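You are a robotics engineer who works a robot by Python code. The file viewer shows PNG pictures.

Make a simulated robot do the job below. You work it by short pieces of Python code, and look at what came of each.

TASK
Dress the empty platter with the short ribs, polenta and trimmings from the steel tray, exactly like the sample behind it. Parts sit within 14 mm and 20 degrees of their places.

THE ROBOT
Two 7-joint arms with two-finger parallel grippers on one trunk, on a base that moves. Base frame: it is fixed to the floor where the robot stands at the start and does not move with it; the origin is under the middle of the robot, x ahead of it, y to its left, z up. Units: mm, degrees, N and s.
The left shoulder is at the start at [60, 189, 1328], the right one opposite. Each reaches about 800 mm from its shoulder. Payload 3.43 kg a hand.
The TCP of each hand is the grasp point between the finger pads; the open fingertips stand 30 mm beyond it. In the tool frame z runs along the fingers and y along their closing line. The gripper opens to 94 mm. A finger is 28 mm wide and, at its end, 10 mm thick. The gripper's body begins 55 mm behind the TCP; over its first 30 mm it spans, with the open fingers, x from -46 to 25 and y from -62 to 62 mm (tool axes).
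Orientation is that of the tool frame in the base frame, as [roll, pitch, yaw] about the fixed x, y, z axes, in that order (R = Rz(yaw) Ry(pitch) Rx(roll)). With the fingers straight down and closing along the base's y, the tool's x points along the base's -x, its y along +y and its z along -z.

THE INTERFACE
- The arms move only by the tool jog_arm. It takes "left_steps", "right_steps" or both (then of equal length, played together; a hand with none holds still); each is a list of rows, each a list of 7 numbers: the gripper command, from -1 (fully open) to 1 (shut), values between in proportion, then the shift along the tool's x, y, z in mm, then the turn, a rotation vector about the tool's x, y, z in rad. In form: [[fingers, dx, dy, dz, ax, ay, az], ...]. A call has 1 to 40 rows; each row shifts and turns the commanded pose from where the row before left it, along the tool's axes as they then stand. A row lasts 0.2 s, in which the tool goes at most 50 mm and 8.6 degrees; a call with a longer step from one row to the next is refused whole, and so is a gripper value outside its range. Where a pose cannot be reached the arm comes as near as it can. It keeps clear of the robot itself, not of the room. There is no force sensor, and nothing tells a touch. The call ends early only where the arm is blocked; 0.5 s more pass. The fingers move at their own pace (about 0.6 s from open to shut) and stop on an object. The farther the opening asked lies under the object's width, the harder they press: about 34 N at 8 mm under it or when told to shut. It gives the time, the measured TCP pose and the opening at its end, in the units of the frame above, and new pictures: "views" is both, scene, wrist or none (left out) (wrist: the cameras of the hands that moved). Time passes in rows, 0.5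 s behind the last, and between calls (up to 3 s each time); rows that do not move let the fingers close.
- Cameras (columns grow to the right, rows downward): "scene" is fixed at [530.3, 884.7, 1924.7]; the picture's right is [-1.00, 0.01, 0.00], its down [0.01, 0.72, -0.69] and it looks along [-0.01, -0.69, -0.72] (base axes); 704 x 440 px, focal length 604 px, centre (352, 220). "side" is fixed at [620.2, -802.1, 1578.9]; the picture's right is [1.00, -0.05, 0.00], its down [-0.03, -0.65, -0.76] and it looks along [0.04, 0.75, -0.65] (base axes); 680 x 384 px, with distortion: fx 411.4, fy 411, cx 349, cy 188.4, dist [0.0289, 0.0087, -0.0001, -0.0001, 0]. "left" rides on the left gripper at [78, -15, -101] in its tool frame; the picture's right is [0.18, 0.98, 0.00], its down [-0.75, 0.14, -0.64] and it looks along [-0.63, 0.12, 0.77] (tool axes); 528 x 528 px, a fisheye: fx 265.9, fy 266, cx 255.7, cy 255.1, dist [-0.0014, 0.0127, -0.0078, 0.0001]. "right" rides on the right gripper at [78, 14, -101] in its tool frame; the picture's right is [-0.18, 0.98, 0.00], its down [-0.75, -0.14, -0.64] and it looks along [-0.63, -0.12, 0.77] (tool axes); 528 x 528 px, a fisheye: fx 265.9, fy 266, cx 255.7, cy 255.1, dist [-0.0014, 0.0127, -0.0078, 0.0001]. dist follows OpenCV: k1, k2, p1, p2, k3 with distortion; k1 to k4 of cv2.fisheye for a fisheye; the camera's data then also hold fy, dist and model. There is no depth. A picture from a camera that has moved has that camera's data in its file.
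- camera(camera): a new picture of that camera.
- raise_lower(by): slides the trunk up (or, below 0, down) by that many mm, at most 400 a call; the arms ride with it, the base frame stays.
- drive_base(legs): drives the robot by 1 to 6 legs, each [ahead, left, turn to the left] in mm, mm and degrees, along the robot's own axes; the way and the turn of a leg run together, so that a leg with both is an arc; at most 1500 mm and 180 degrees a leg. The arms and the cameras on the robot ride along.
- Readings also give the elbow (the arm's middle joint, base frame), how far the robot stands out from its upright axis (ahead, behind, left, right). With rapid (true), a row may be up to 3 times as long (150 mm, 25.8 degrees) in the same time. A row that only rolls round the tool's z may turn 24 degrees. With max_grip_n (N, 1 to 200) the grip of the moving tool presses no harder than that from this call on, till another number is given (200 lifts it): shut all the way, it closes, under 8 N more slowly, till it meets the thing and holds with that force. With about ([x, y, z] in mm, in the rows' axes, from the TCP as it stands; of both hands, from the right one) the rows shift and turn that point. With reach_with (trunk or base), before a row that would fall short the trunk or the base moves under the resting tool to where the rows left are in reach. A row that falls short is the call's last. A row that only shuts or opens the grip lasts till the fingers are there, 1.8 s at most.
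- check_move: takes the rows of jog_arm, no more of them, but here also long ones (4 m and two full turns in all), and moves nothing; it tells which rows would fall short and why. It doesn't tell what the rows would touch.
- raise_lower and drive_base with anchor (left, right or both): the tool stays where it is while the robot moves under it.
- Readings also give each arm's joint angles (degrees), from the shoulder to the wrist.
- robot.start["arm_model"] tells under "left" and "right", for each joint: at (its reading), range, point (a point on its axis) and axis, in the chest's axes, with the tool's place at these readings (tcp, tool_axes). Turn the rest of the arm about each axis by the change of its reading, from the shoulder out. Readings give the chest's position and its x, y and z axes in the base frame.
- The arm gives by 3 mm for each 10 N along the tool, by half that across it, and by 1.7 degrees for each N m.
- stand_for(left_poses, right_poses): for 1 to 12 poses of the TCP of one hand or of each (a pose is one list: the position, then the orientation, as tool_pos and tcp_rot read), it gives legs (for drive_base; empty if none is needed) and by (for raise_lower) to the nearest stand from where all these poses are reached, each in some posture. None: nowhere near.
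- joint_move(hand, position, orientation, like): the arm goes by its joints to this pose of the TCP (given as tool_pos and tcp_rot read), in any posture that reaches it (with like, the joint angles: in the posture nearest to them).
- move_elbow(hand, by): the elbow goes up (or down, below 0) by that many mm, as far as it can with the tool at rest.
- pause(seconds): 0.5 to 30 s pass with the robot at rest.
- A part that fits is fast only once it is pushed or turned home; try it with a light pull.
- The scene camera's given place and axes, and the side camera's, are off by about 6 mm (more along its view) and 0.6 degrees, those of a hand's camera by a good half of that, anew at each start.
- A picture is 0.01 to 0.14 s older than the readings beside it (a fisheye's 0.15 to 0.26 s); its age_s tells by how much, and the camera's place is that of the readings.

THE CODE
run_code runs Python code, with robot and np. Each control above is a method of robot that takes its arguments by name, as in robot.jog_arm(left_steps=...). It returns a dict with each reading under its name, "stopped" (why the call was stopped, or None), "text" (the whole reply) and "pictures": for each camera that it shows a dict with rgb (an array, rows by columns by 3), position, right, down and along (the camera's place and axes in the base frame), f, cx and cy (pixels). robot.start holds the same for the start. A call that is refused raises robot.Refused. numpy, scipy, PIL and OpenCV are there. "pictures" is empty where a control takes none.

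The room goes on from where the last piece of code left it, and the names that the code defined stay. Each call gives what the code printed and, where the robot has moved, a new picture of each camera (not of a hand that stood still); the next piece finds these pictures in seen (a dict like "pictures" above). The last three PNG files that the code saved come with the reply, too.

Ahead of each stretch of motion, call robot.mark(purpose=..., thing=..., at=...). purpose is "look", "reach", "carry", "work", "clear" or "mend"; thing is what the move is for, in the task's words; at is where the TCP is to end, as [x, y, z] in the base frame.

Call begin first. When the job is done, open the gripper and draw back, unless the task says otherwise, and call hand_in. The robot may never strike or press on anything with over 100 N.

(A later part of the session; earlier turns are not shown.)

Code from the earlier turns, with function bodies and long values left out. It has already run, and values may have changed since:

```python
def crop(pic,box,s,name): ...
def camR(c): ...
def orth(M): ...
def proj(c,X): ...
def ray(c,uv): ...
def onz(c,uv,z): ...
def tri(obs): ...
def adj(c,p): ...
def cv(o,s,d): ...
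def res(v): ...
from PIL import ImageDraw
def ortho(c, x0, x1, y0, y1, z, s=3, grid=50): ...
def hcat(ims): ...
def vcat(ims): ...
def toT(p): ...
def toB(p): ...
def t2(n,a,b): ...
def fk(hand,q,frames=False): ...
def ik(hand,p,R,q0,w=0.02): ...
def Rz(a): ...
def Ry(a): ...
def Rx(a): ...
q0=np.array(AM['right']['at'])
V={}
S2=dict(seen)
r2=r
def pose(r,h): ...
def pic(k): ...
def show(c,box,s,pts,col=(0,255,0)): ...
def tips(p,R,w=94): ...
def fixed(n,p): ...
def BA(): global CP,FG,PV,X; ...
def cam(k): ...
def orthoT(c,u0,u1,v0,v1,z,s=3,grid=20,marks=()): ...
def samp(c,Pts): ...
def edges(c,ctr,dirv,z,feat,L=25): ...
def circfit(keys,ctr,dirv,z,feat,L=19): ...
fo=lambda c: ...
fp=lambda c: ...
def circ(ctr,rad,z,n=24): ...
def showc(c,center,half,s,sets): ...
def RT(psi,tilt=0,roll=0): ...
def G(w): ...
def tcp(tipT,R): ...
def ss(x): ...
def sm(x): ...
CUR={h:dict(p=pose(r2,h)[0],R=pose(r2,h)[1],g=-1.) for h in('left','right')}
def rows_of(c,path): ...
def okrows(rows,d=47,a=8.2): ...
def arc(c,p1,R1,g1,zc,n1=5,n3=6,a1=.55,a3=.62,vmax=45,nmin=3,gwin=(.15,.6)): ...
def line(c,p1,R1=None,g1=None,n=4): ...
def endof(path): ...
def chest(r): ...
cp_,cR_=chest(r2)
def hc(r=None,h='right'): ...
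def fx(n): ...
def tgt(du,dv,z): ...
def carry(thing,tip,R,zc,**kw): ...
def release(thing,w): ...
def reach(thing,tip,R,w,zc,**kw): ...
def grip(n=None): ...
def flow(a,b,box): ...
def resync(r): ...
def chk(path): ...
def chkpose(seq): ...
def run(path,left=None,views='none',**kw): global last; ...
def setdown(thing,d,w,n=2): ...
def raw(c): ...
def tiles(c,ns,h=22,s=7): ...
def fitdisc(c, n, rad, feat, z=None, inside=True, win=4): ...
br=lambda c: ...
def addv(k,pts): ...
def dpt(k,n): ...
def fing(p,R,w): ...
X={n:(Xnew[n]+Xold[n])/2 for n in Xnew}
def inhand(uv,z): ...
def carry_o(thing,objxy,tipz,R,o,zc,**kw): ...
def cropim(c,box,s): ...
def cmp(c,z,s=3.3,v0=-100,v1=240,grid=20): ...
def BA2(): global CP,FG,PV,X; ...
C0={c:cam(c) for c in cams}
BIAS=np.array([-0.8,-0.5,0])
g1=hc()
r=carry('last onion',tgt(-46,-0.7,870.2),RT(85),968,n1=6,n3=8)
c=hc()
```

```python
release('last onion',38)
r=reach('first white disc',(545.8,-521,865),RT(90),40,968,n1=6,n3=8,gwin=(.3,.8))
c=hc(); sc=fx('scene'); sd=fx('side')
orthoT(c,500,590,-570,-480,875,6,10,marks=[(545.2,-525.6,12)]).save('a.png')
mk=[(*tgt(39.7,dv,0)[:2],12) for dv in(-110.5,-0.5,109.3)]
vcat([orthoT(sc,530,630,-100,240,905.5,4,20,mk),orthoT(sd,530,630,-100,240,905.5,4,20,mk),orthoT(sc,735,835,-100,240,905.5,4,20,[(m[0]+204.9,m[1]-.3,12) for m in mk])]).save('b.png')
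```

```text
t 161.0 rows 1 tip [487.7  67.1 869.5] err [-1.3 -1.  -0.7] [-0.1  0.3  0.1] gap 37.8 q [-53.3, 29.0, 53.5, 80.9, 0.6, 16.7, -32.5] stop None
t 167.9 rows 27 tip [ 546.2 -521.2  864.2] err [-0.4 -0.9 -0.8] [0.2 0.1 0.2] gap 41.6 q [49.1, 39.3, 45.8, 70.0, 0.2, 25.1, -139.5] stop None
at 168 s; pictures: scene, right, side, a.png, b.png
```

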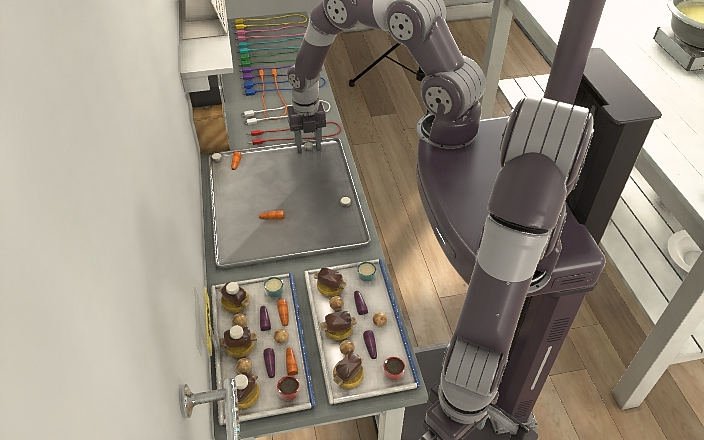

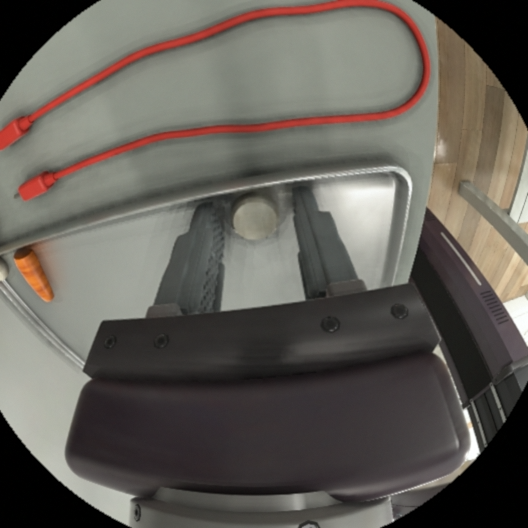

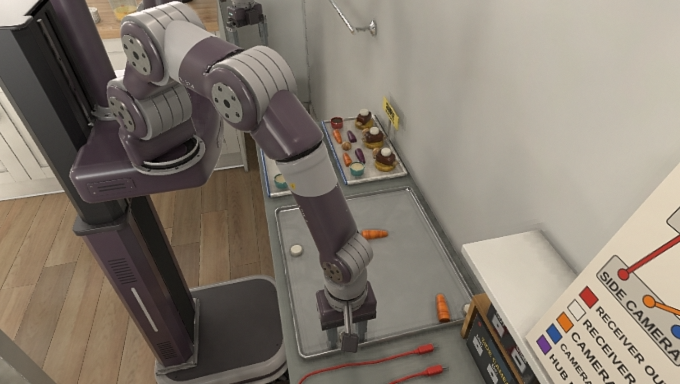

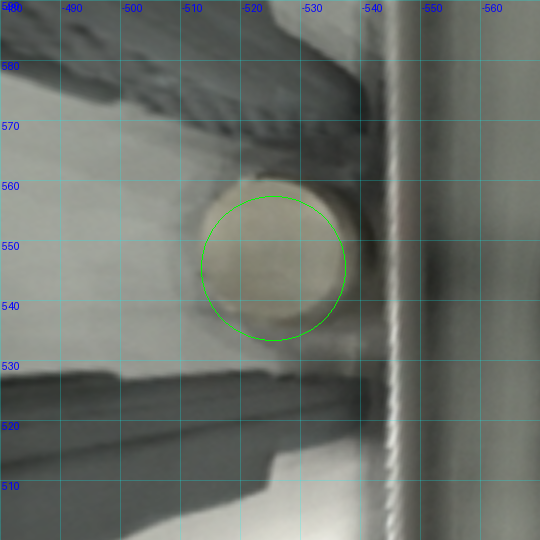

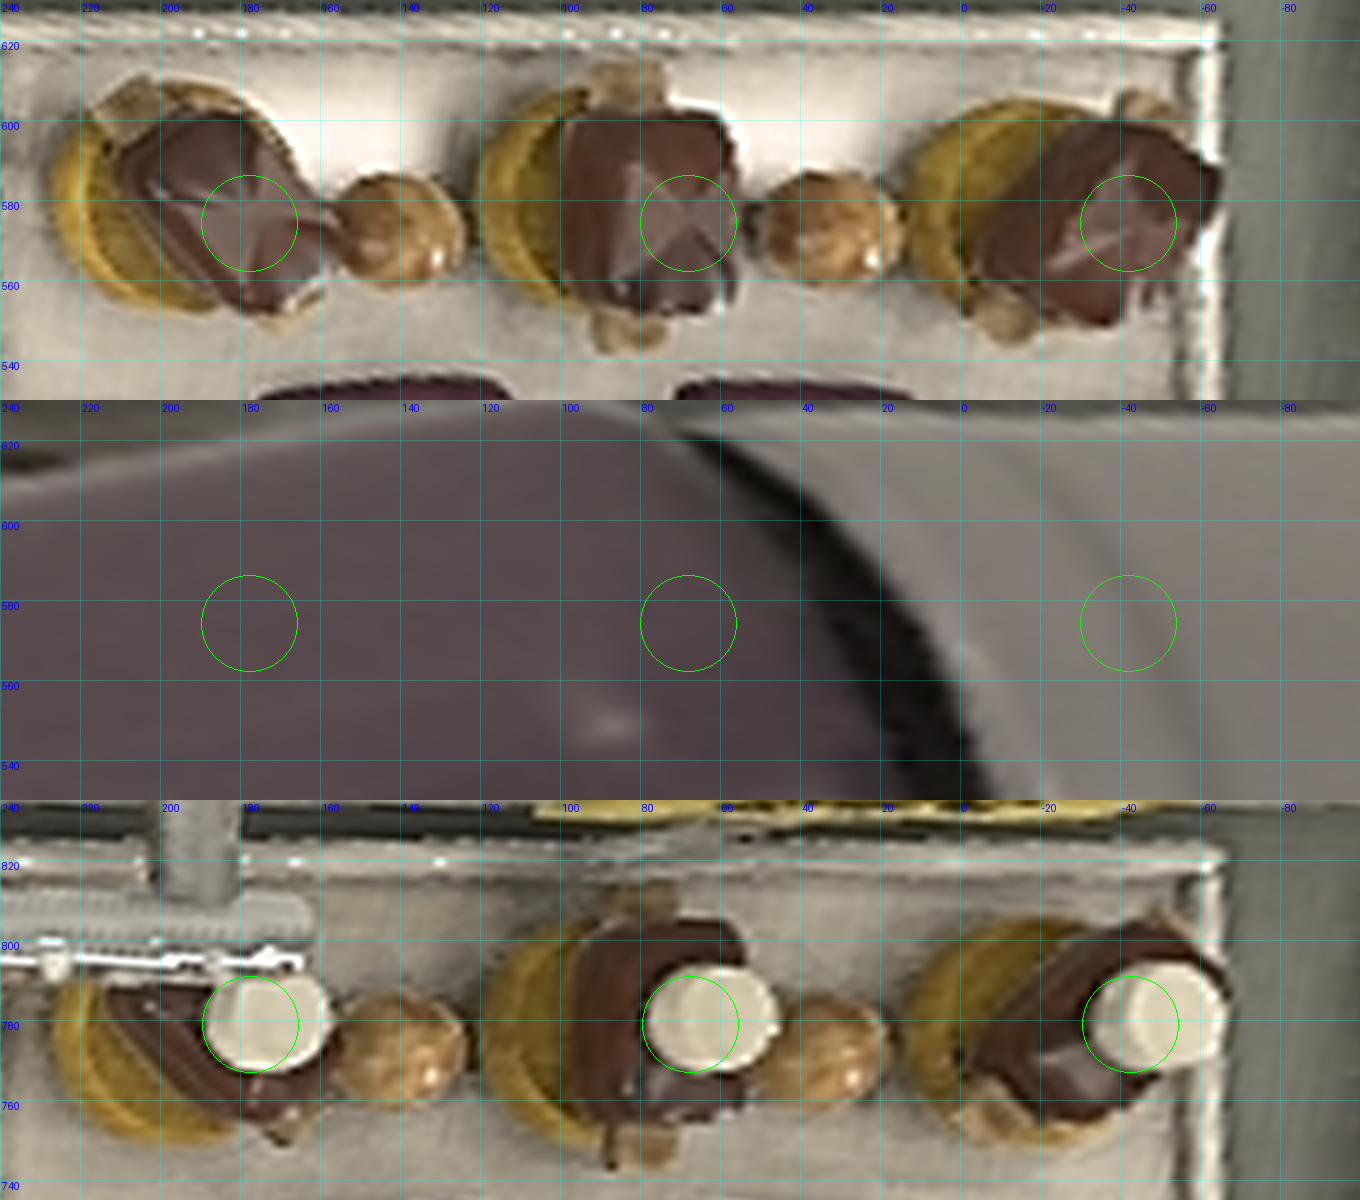

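```python
r=grip(8)
assert 20<r['right_finger_gap']<30
g1=hc(); V['g_w2']=g1
def disc_inhand(c,z_off=10.5):
    p,R=pose(last,'right'); tip=p+30*R[:,2]; X['tmp']=tip+np.array([0,0,z_off])
    u=toT(X['tmp']); 
    x,e=fitdisc(c,'tmp',12,br,win=5); del X['tmp']; q=toB([x[0],x[1],u[2]]); return R.T@(q-tip),x,e
o,x,e=disc_inhand(g1); print(o,x,e)
o=np.array([np.clip(o[0],2,6),0,-10])
r=carry_o('first white disc',(576,179),865+43.2,RT(65),o,995,n1=7,n3=8)
c=hc()
hcat([cropim(g1,(180,130,340,290),4),cropim(c,(180,130,340,290),4)]).save('a.png')
orthoT(c,520,640,120,240,918,5,10,marks=[(576,179,12)]).save('b.png')
```

```text
t 169.5 rows 1 tip [ 545.9 -519.5  864.5] err [-0.7  0.9 -0.5] [0.2 0.  0.2] gap 25.9 q [49.1, 39.1, 46.0, 70.2, 0.4, 24.8, -139.7] stop None
[  4.4  -1.9 -10.5] [ 547.8 -524.    12. ] 0.23008112357266963
t 176.0 rows 31 tip [577.4 183.6 910.2] err [-1.2  0.1  2. ] [ 0.   0.1 -0.3] gap 25.9 q [-53.2, 50.4, 31.7, 54.3, 0.2, 43.6, -12.0] stop None
at 176 s; pictures: scene, right, side, a.png, b.png
```

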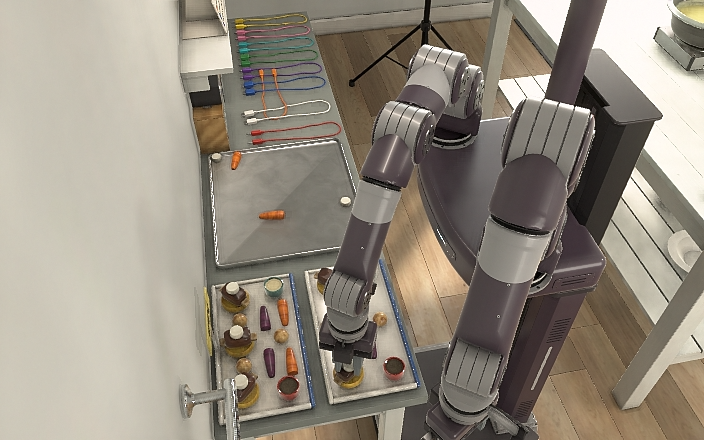

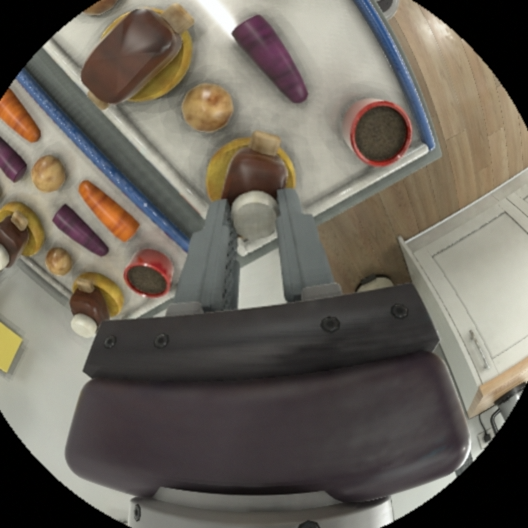

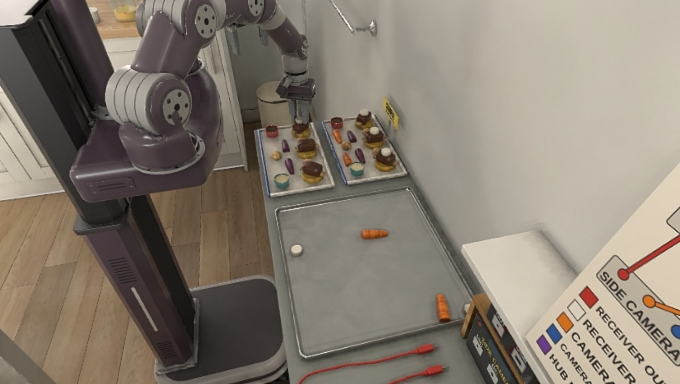

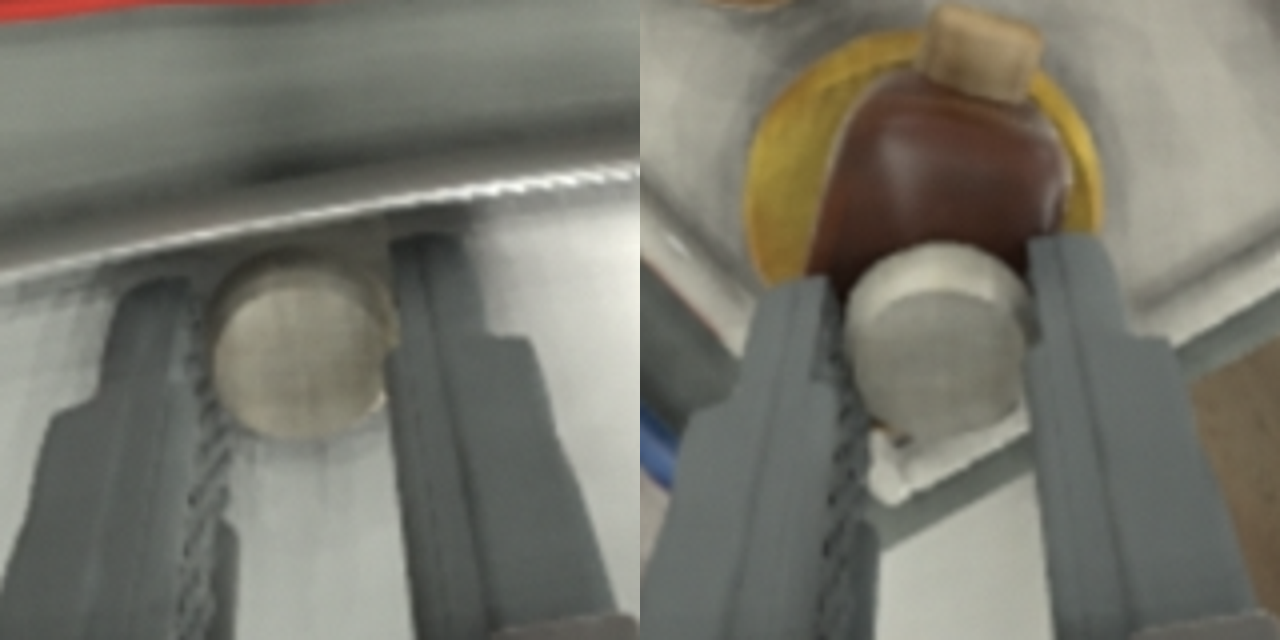

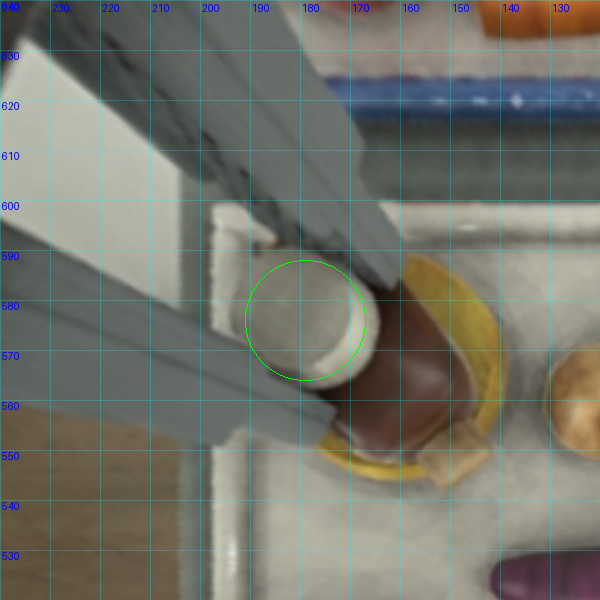

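```python
release('first white disc',35)
r=reach('second white disc',(488.3,-292.7,865),RT(55),40,995,n1=6,n3=8,gwin=(.3,.8))
c=hc(); sc=fx('scene')
hcat([orthoT(c,440,540,-340,-240,875,6,10,marks=[(488,-292.9,12)]),cropim(sc,(205,260,425,420),4)]).save('a.png')
```

```text
t 176.5 rows 1 tip [577.4 184.1 910.1] err [-1.3  0.6  1.9] [-0. -0. -0.] gap 34.9 q [-53.3, 50.4, 31.7, 54.3, -0.1, 43.6, -11.7] stop None
t 181.5 rows 23 tip [ 486.2 -292.4  873.6] err [-2.5 -0.3  8.6] [0.1 0.8 0.3] gap 39.0 q [20.7, 13.1, 65.7, 102.6, 2.4, -0.6, -78.4] stop None
at 182 s; pictures: scene, right, side, a.png
```

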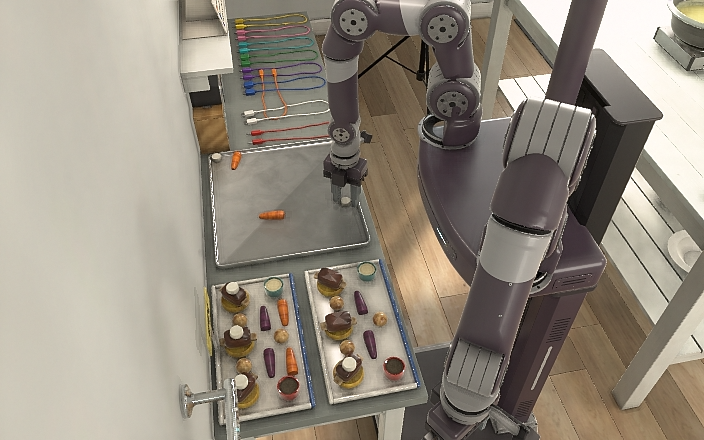

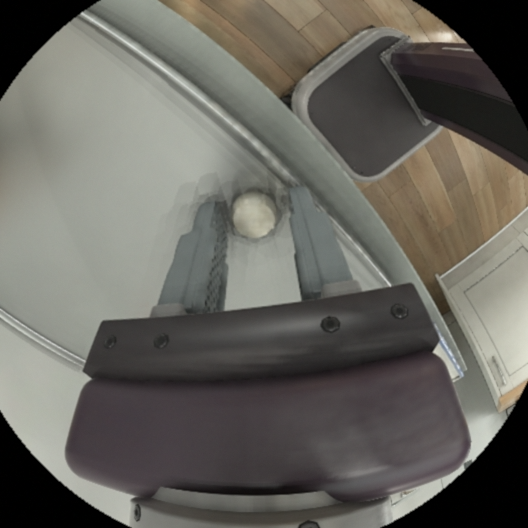

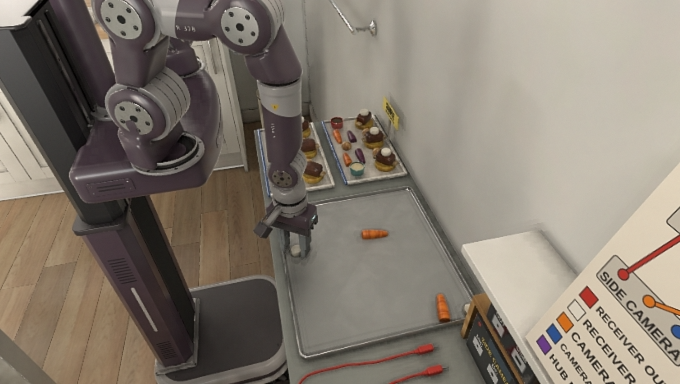

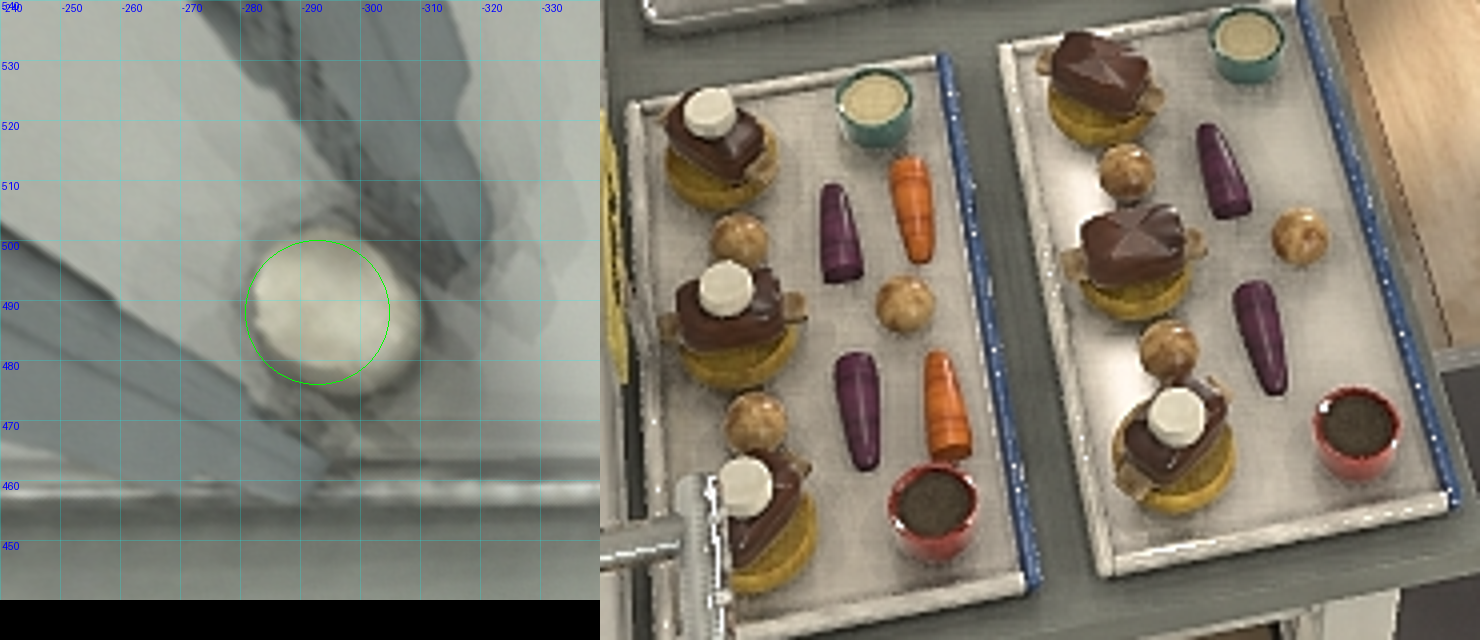

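```python
c0=CUR['right']; R1=RT(8); p1=tcp(np.array([489.3,-292.7,865])-BIAS,R1)
robot.mark(purpose='mend',thing='second white disc',at=p1.tolist())
path=arc(c0,p1,R1,G(40),c0['p'][2]+14,n1=2,n3=3,a1=.95,a3=.85)
r=run(path)
c=hc(); sc=fx('scene')
hcat([orthoT(c,440,540,-340,-240,875,6,10,marks=[(488,-292.9,12)]),orthoT(sc,440,840,-570,-130,873,1.5,20),orthoT(C0['scene'],440,840,-570,-130,873,1.5,20)]).save('a.png')
```

```text
t 185.2 rows 13 tip [ 489.5 -292.6  863.2] err [-0.6 -0.3 -1.8] [-0.1 -0.   0. ] gap 38.9 q [20.6, 19.4, 61.0, 105.3, -0.4, -5.6, -28.3] stop None
at 185 s; pictures: scene, right, side, a.png
```

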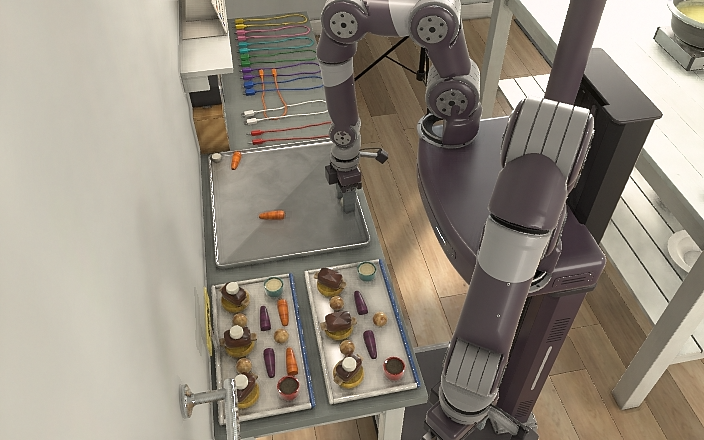

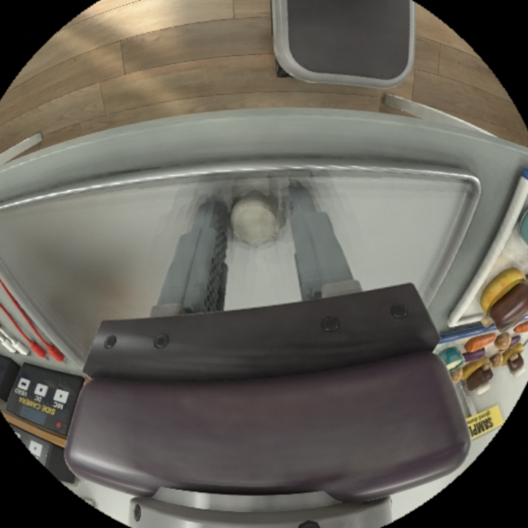

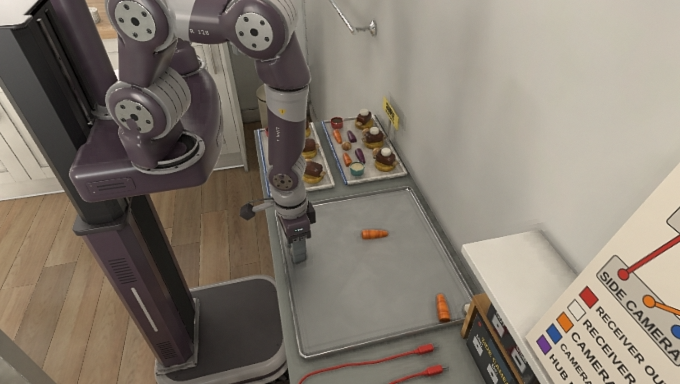

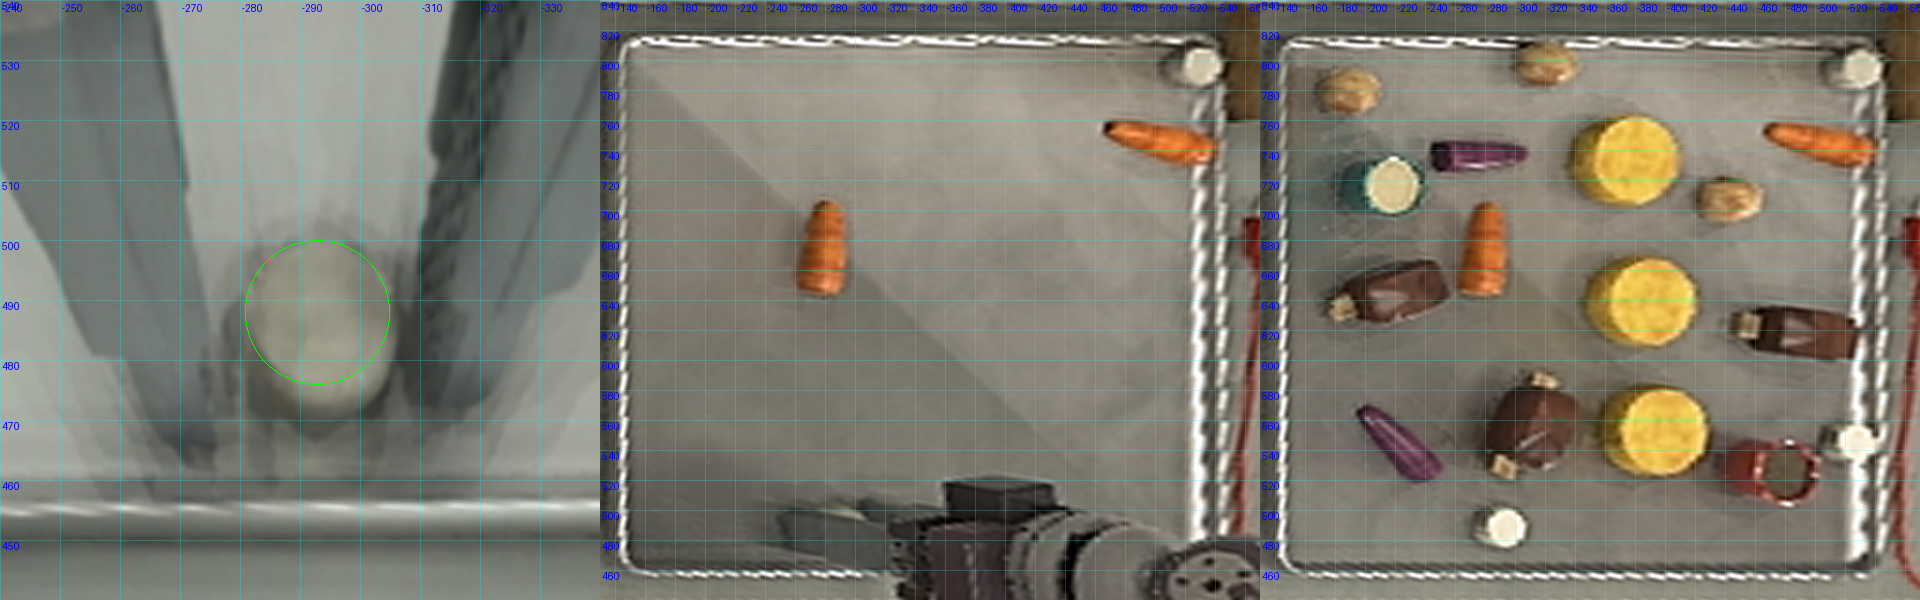

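```python
r=grip()
assert 20<r['right_finger_gap']<30
g1=hc(); o,x,e=disc_inhand(g1); print(o,x,e)
o=np.array([np.clip(o[0],-1,4),0,-10])
r=carry_o('second white disc',(576,69),865+43.0,RT(0),o,990,n1=7,n3=8,a1=.45)
c=hc()
hcat([cropim(g1,(180,130,340,290),4),cropim(c,(180,130,340,290),4)]).save('a.png')
```

```text
t 186.6 rows 1 tip [ 489.3 -292.3  865.4] err [-0.7  0.   0.4] [-0.2  0.2 -0.1] gap 26.0 q [20.5, 19.4, 60.8, 105.2, 1.3, -5.3, -29.9] stop None
[  2.1  -2.9 -10.5] [ 487.7 -295.4   12.7] 1.8100658546102597
t 190.9 rows 20 tip [578.6  69.7 909.7] err [-0.3  0.2  1.7] [-0.1 -0.   0.1] gap 26.0 q [-43.4, 38.4, 33.0, 82.4, 0.0, 26.2, 43.3] stop None
at 191 s; pictures: scene, right, side, a.png
```

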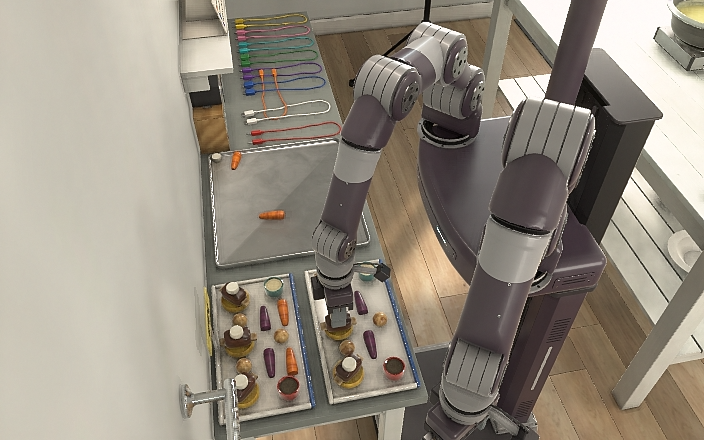

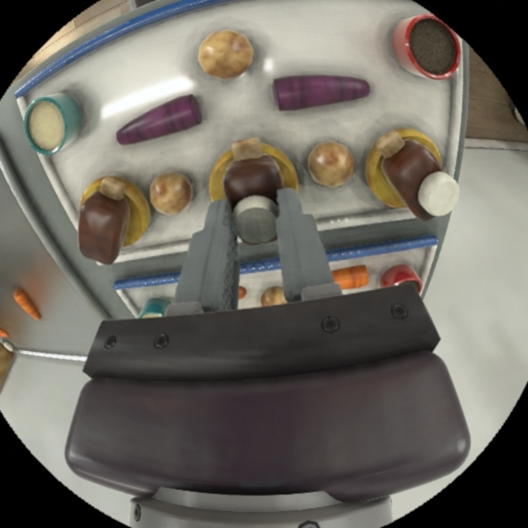

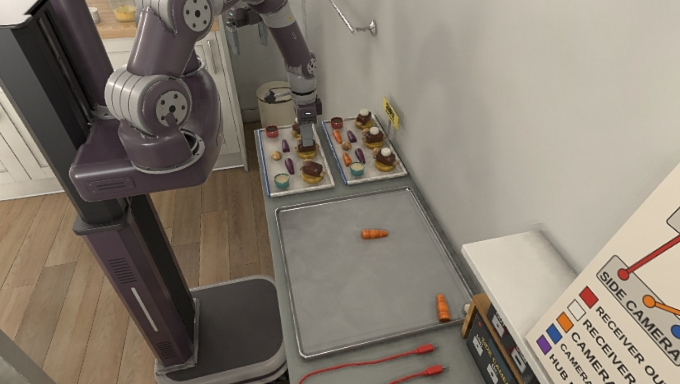

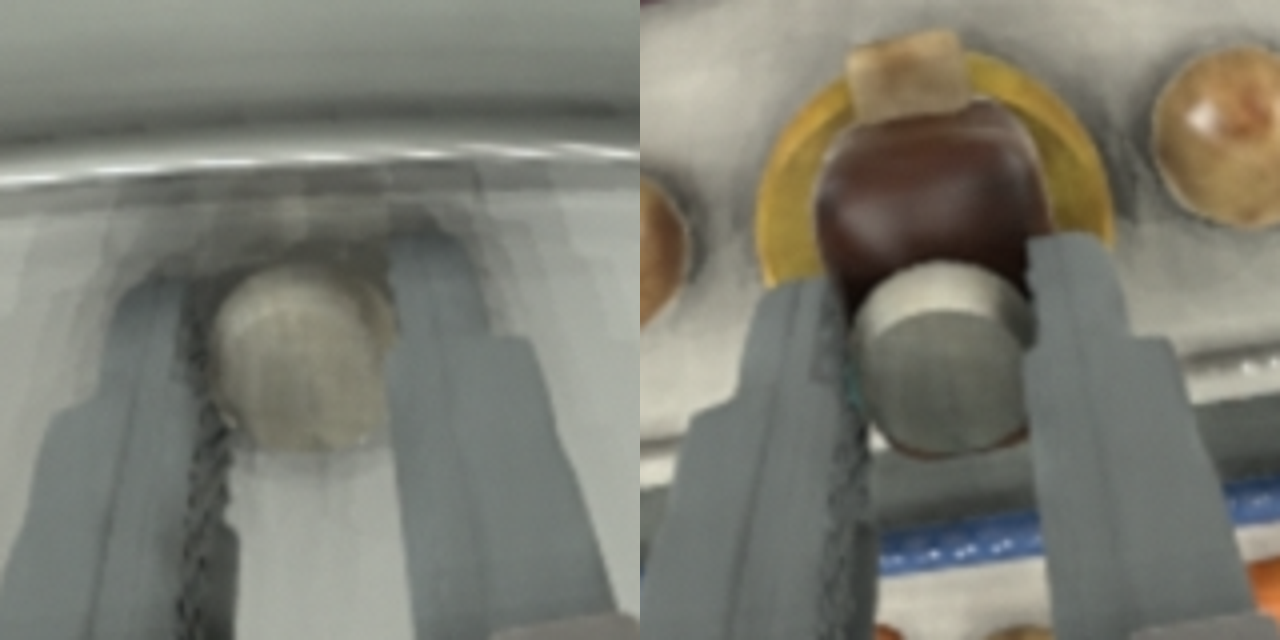

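```python
release('second white disc',35)
r=reach('first orange carrot',(668.8,-285.8,864.5),RT(-8.6),37,992,n1=6,n3=8,gwin=(.3,.8))
c=hc(); sc=fx('scene')
hcat([cropim(c,(180,130,340,290),4),cropim(sc,(205,260,425,420),4)]).save('a.png')
```

```text
t 191.7 rows 1 tip [578.2  69.  907.7] err [-0.7 -0.4 -0.3] [-0.1 -0.   0.1] gap 35.2 q [-43.5, 38.5, 33.1, 82.4, -0.1, 26.0, 43.4] stop None
t 196.2 rows 20 tip [ 667.8 -286.   862.7] err [-1.8 -0.7 -1.8] [-0.   0.1  0.3] gap 38.9 q [10.7, 43.1, 36.0, 81.2, 0.2, 19.9, -2.5] stop None
at 196 s; pictures: scene, right, side, a.png
```

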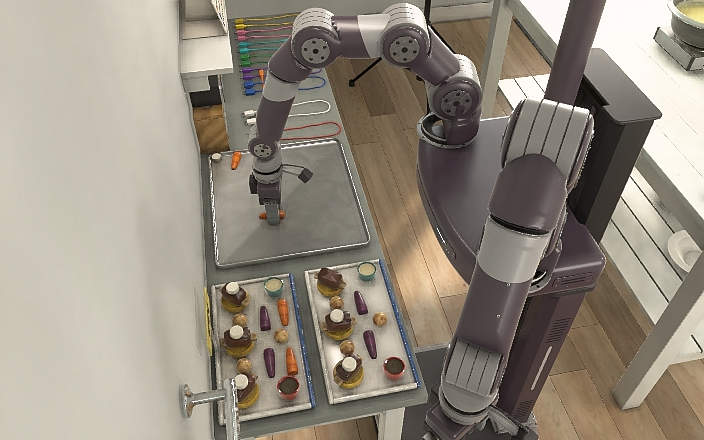

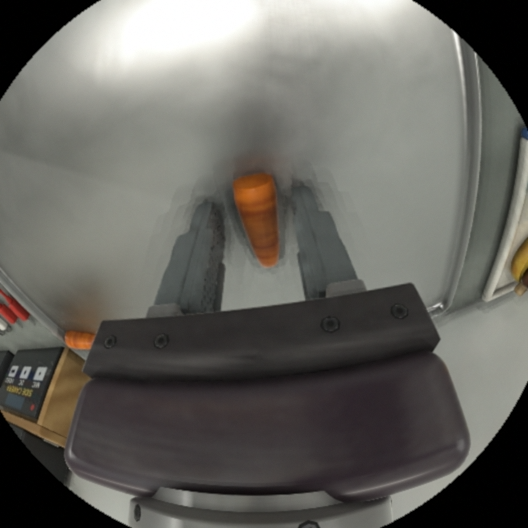

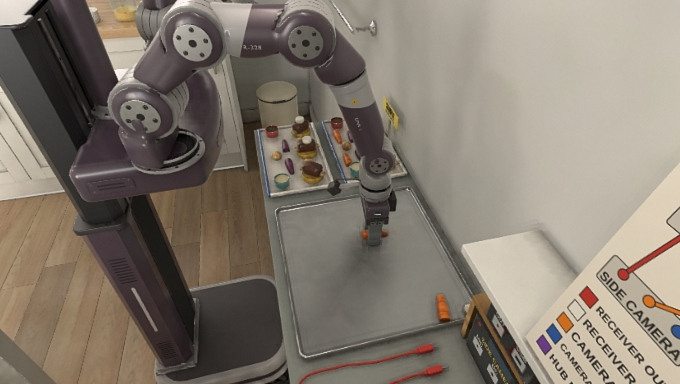

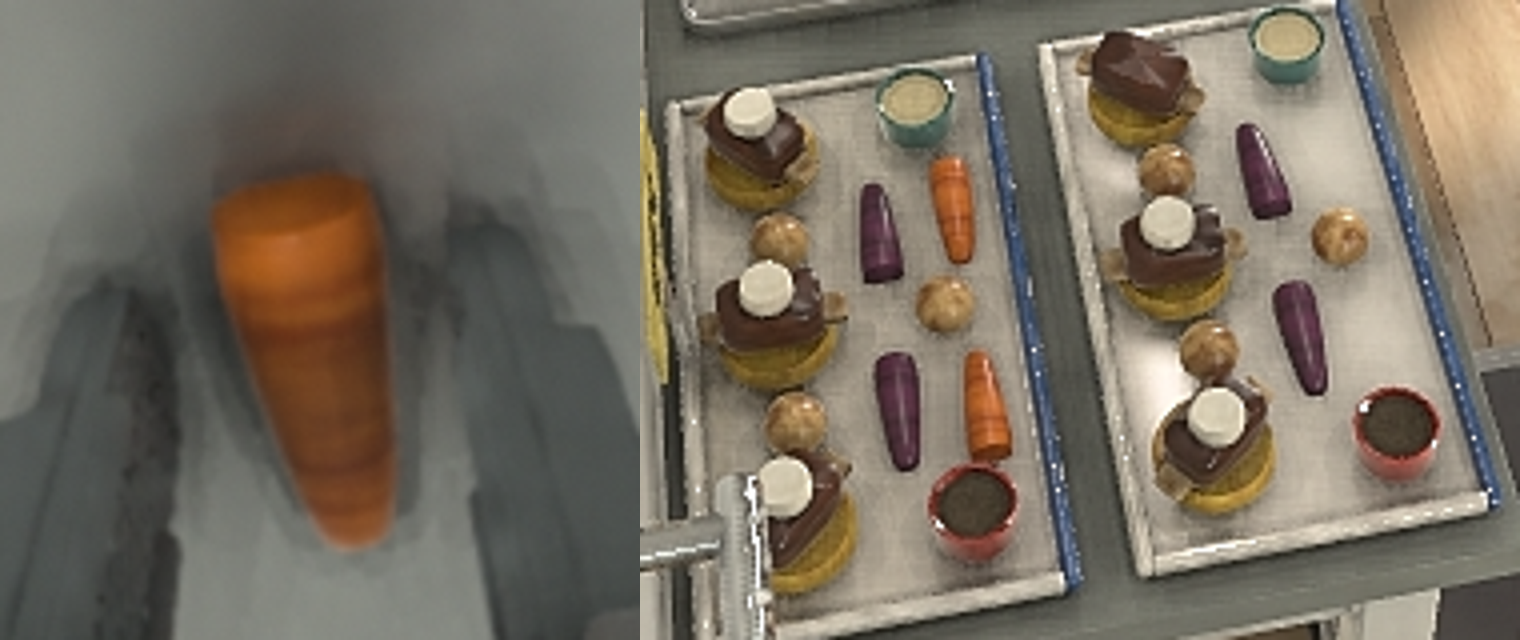

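```python
r=grip()
assert 14<r['right_finger_gap']<26
r=carry('first orange carrot',(481,68.3+64.3,868.5),RT(-90),985,n1=6,n3=9,a3=.7)
c=hc()
orthoT(c,430,560,40,220,872,6,10,marks=[(*tgt(-57,27,0)[:2],1),(*tgt(-57,89.5,0)[:2],1)]).save('a.png')
```

```text
t 197.8 rows 1 tip [ 668.2 -286.   862.8] err [-1.2 -0.6 -1.7] [-0.1  0.3  0.3] gap 22.0 q [10.6, 43.3, 35.8, 81.0, 0.1, 20.2, -2.4] stop None
t 202.9 rows 24 tip [479.1 133.2 868.6] err [-2.6  0.   0.1] [0.1 0.2 0.3] gap 22.0 q [-60.0, 42.7, 35.6, 81.1, 0.6, 20.6, 149.0] stop None
at 203 s; pictures: scene, right, side, a.png
```

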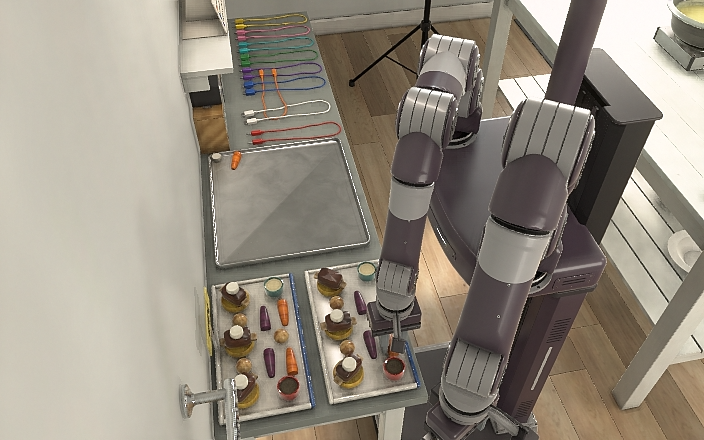

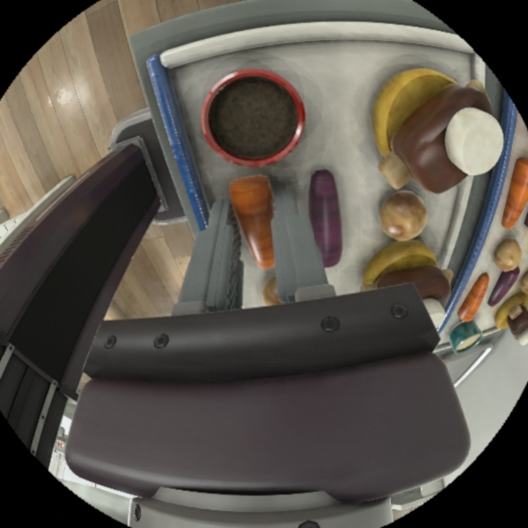

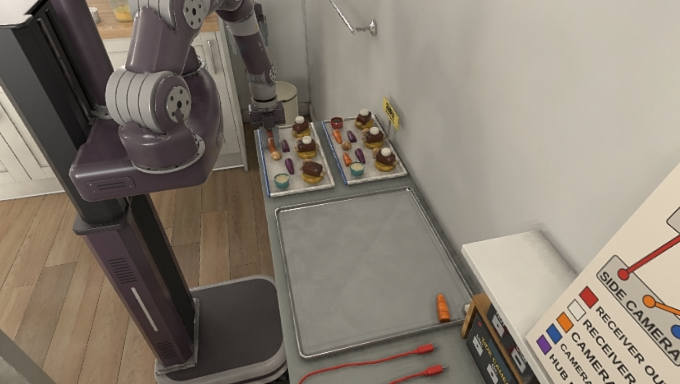

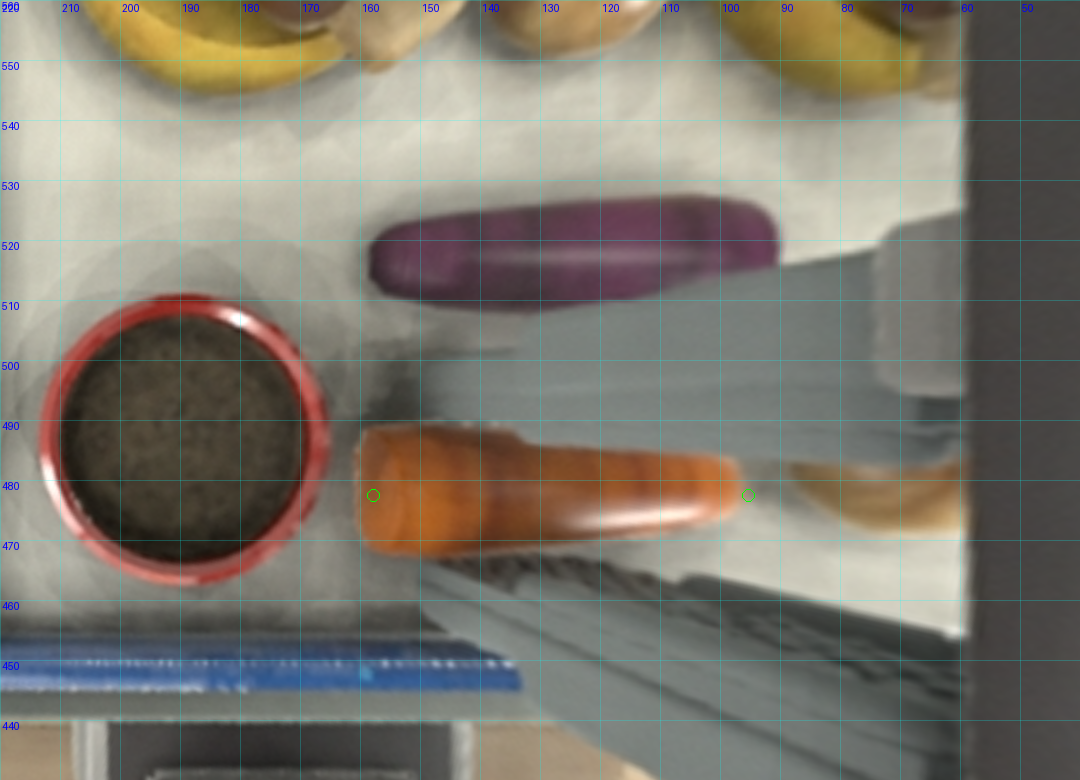

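```python
def boxpts(x,y,z,n=7): 
    g=np.array(np.meshgrid(np.linspace(*x,n),np.linspace(*y,n),np.linspace(*z,n))).reshape(3,-1).T; return g
def handpts(w):
    d={}
    d['fing']=np.vstack([boxpts((-14,14),(s*w/2,s*(w/2+10)),(12,30),4) for s in(-1,1)]+[boxpts((-14,14),(s*w/2,s*(w/2+17)),(-55,12),4) for s in(-1,1)])
    d['body']=np.vstack([boxpts((-46,25),(-62,62),(-85,-55)),boxpts((-50,30),(-62,62),(-135,-85))])
    a=np.linspace(0,2*np.pi,24); d['wrist']=np.array([[48*np.cos(t),48*np.sin(t),z] for t in a for z in np.linspace(-260,-135,10)])
    d['cam']=boxpts((55,105),(-10,38),(-130,-80),3)
    return d
OBS={'wall':((840,2000),(-2000,2000),(0,3000)),'rack':((758,900),(-1000,-559),(850,1100)),'shelf':((714,900),(-1400,-557),(1090,1122))}
def bd(Pt,b):
    lo=np.array([x[0] for x in b]);hi=np.array([x[1] for x in b]); d=np.maximum(lo-Pt,Pt-hi)
    return np.where((d>0).any(1),np.linalg.norm(np.maximum(d,0),axis=1),d.max(1)).min()
def clear(path):
    out={}
    for p,R,g in path:
        for k,h in handpts((1-g)*47).items():
            Pt=toT(p+toB(BIAS)+h@R.T)
            for o,b in OBS.items(): out[k,o]=min(out.get((k,o),1e9),bd(Pt,b))
    return {k:round(float(v),1) for k,v in out.items() if v<30}
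for tl in (0,6,10,14):
    R=RT(-103.2,tl); p=tcp(np.array([745.9,-509.2,865.5])-BIAS,R); path=arc(CUR['right'],p,R,G(37),985,n1=6,n3=8); print(tl,clear(path))
for psi in(-20,-30,-40,-50):
  for tl in (20,30,40):
    R=RT(psi,tl); edge=np.array([796,-530,875.]); tip=edge-toT(R@np.array([14,0,0])); p=tcp(tip-BIAS,R)
    q,e=ik('right',cR_.T@(p-cp_),cR_.T@R,np.array(last['right_joint angles'])*0+q0)
    print(psi,tl,clear([(p,R,1)]),q,round(e,1))
```

```text
0 {('fing', 'rack'): 28.1, ('body', 'wall'): 26.9, ('body', 'rack'): -13.0, ('body', 'shelf'): -11.2, ('wrist', 'rack'): 4.4, ('wrist', 'shelf'): 0.0}
6 {('fing', 'rack'): 29.7, ('body', 'wall'): 23.0, ('body', 'rack'): -1.1, ('body', 'shelf'): 2.0, ('wrist', 'rack'): 19.6, ('wrist', 'shelf'): 17.1, ('cam', 'wall'): 29.4}
10 {('fing', 'rack'): 29.9, ('body', 'wall'): 20.4, ('body', 'rack'): 5.9, ('body', 'shelf'): 12.2, ('wrist', 'shelf'): 28.6, ('cam', 'wall'): 27.1}
14 {('body', 'wall'): 18.0, ('body', 'rack'): 12.2, ('body', 'shelf'): 22.4, ('cam', 'wall'): 25.0}
-20 20 {('fing', 'wall'): 15.9, ('fing', 'rack'): 6.1, ('body', 'wall'): -2.9, ('body', 'rack'): -38.6, ('wrist', 'rack'): -1.9, ('wrist', 'shelf'): 0.6} [ 32.7  78.5   1.1  52.8   9.1  28.4 -20. ] 0.0
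-20 30 {('fing', 'wall'): 17.8, ('fing', 'rack'): 7.8, ('body', 'wall'): 13.9, ('body', 'rack'): -25.7, ('wrist', 'rack'): 15.9, ('wrist', 'shelf'): 15.9} [  33.6   78.1   -7.6   73.4 -134.5   -9.6  122.9] 0.2
-20 40 {('fing', 'wall'): 20.4, ('fing', 'rack'): 9.6, ('body', 'rack'): -8.6} [ 34.6  71.6   4.   76.6 -40.4 -14.6  28.1] 0.0
-30 20 {('fing', 'wall'): 16.2, ('fing', 'rack'): 4.2, ('body', 'wall'): -10.7, ('body', 'rack'): -30.7, ('wrist', 'rack'): 3.7, ('wrist', 'shelf'): 11.0} [31.4 78.1  1.1 53.6  1.1 27.2 -2.4] 0.0
-30 30 {('fing', 'wall'): 18.0, ('fing', 'rack'): 6.7, ('body', 'wall'): 4.8, ('body', 'rack'): -15.2, ('wrist', 'rack'): 24.1} [31.5 70.4  8.2 64.7  6.8  6.8 -8.2] 0.0
-30 40 {('fing', 'wall'): 20.4, ('fing', 'rack'): 9.3, ('body', 'wall'): 20.5, ('body', 'rack'): -2.5} [ 31.7  67.2  12.7  72.1  -5.4 -11.9   3.9] 0.0
-40 20 {('fing', 'wall'): 17.4, ('fing', 'rack'): 3.0, ('body', 'wall'): -16.8, ('body', 'rack'): -20.2, ('wrist', 'rack'): 10.1, ('wrist', 'shelf'): 18.4} [30.2 78.3  1.2 53.1 -7.1 27.9 15.4] 0.0
-40 30 {('fing', 'wall'): 19.0, ('fing', 'rack'): 5.8, ('body', 'wall'): -3.1, ('body', 'rack'): -8.7} [  29.4   78.1   -7.9   74.   139.5   -8.1 -130.7] 0.3
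-40 40 {('fing', 'wall'): 21.1, ('fing', 'rack'): 7.6, ('body', 'wall'): 10.8, ('body', 'rack'): 2.9} [ 28.7  70.1   6.7  75.3  32.1 -13.7 -22.7] 0.0
-50 20 {('fing', 'wall'): 18.0, ('fing', 'rack'): 2.4, ('body', 'wall'): -21.0, ('body', 'rack'): -18.5, ('wrist', 'wall'): 25.1, ('wrist', 'rack'): 15.9, ('wrist', 'shelf'): 25.0} [ 29.   79.    1.1  51.4 -14.   30.4  31.9] 0.0
-50 30 {('fing', 'wall'): 20.8, ('fing', 'rack'): 4.0, ('body', 'wall'): -9.6, ('body', 'rack'): -4.8} [  27.4   78.1   -6.2   70.9  129.   -14.3 -110.2] 0.2
-50 40 {('fing', 'wall'): 22.6, ('fing', 'rack'): 6.1, ('body', 'wall'): 2.1, ('body', 'rack'): 9.1} [ 25.8  73.8   0.8  76.4  61.5 -17.4 -41.5] 0.1
at 203 s; pictures: none, as the robot has not moved
```

```python
p,R=pose(last,'right')
def wire(c,p,R,boxes,center,half,s):
    u,v=proj(c,center)[0]; box=(int(u-half),int(v-half),int(u-half)+2*half,int(v-half)+2*half)
    im=cropim(c,box,s); d=ImageDraw.Draw(im)
    for (x,y,z),col in boxes:
        for i in(0,1):
            for j in(0,1):
                for a,b in (((x[0],y[i],z[j]),(x[1],y[i],z[j])),((x[i],y[0],z[j]),(x[i],y[1],z[j])),((x[i],y[j],z[0]),(x[i],y[j],z[1]))):
                    uv=(proj(c,[p+R@np.array(a),p+R@np.array(b)])-box[:2])*s; d.line([tuple(uv[0]),tuple(uv[1])],fill=col)
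    return im
BX=[(((-25,25),(-45,45),(-115,-55)),(0,255,0)),(((-46,-25),(-25,25),(-120,-65)),(255,255,0))]
sc=fx('scene'); sd=fx('side')
a=hcat([wire(sc,p,R,BX,p-80*R[:,2],50,7),wire(sd,p,R,BX,p-80*R[:,2],35,10)])
p2,R2=pose(r2,'right'); pl,Rl=pose(r2,'left')
b=hcat([wire(fixed('scene',S2),pl,Rl,BX,pl-80*Rl[:,2],50,7),wire(fixed('side',S2),p2,R2,BX,p2-80*R2[:,2],44,8)])
vcat([a,b]).save('a.png')
```

```text
at 203 s; pictures: a.png
```

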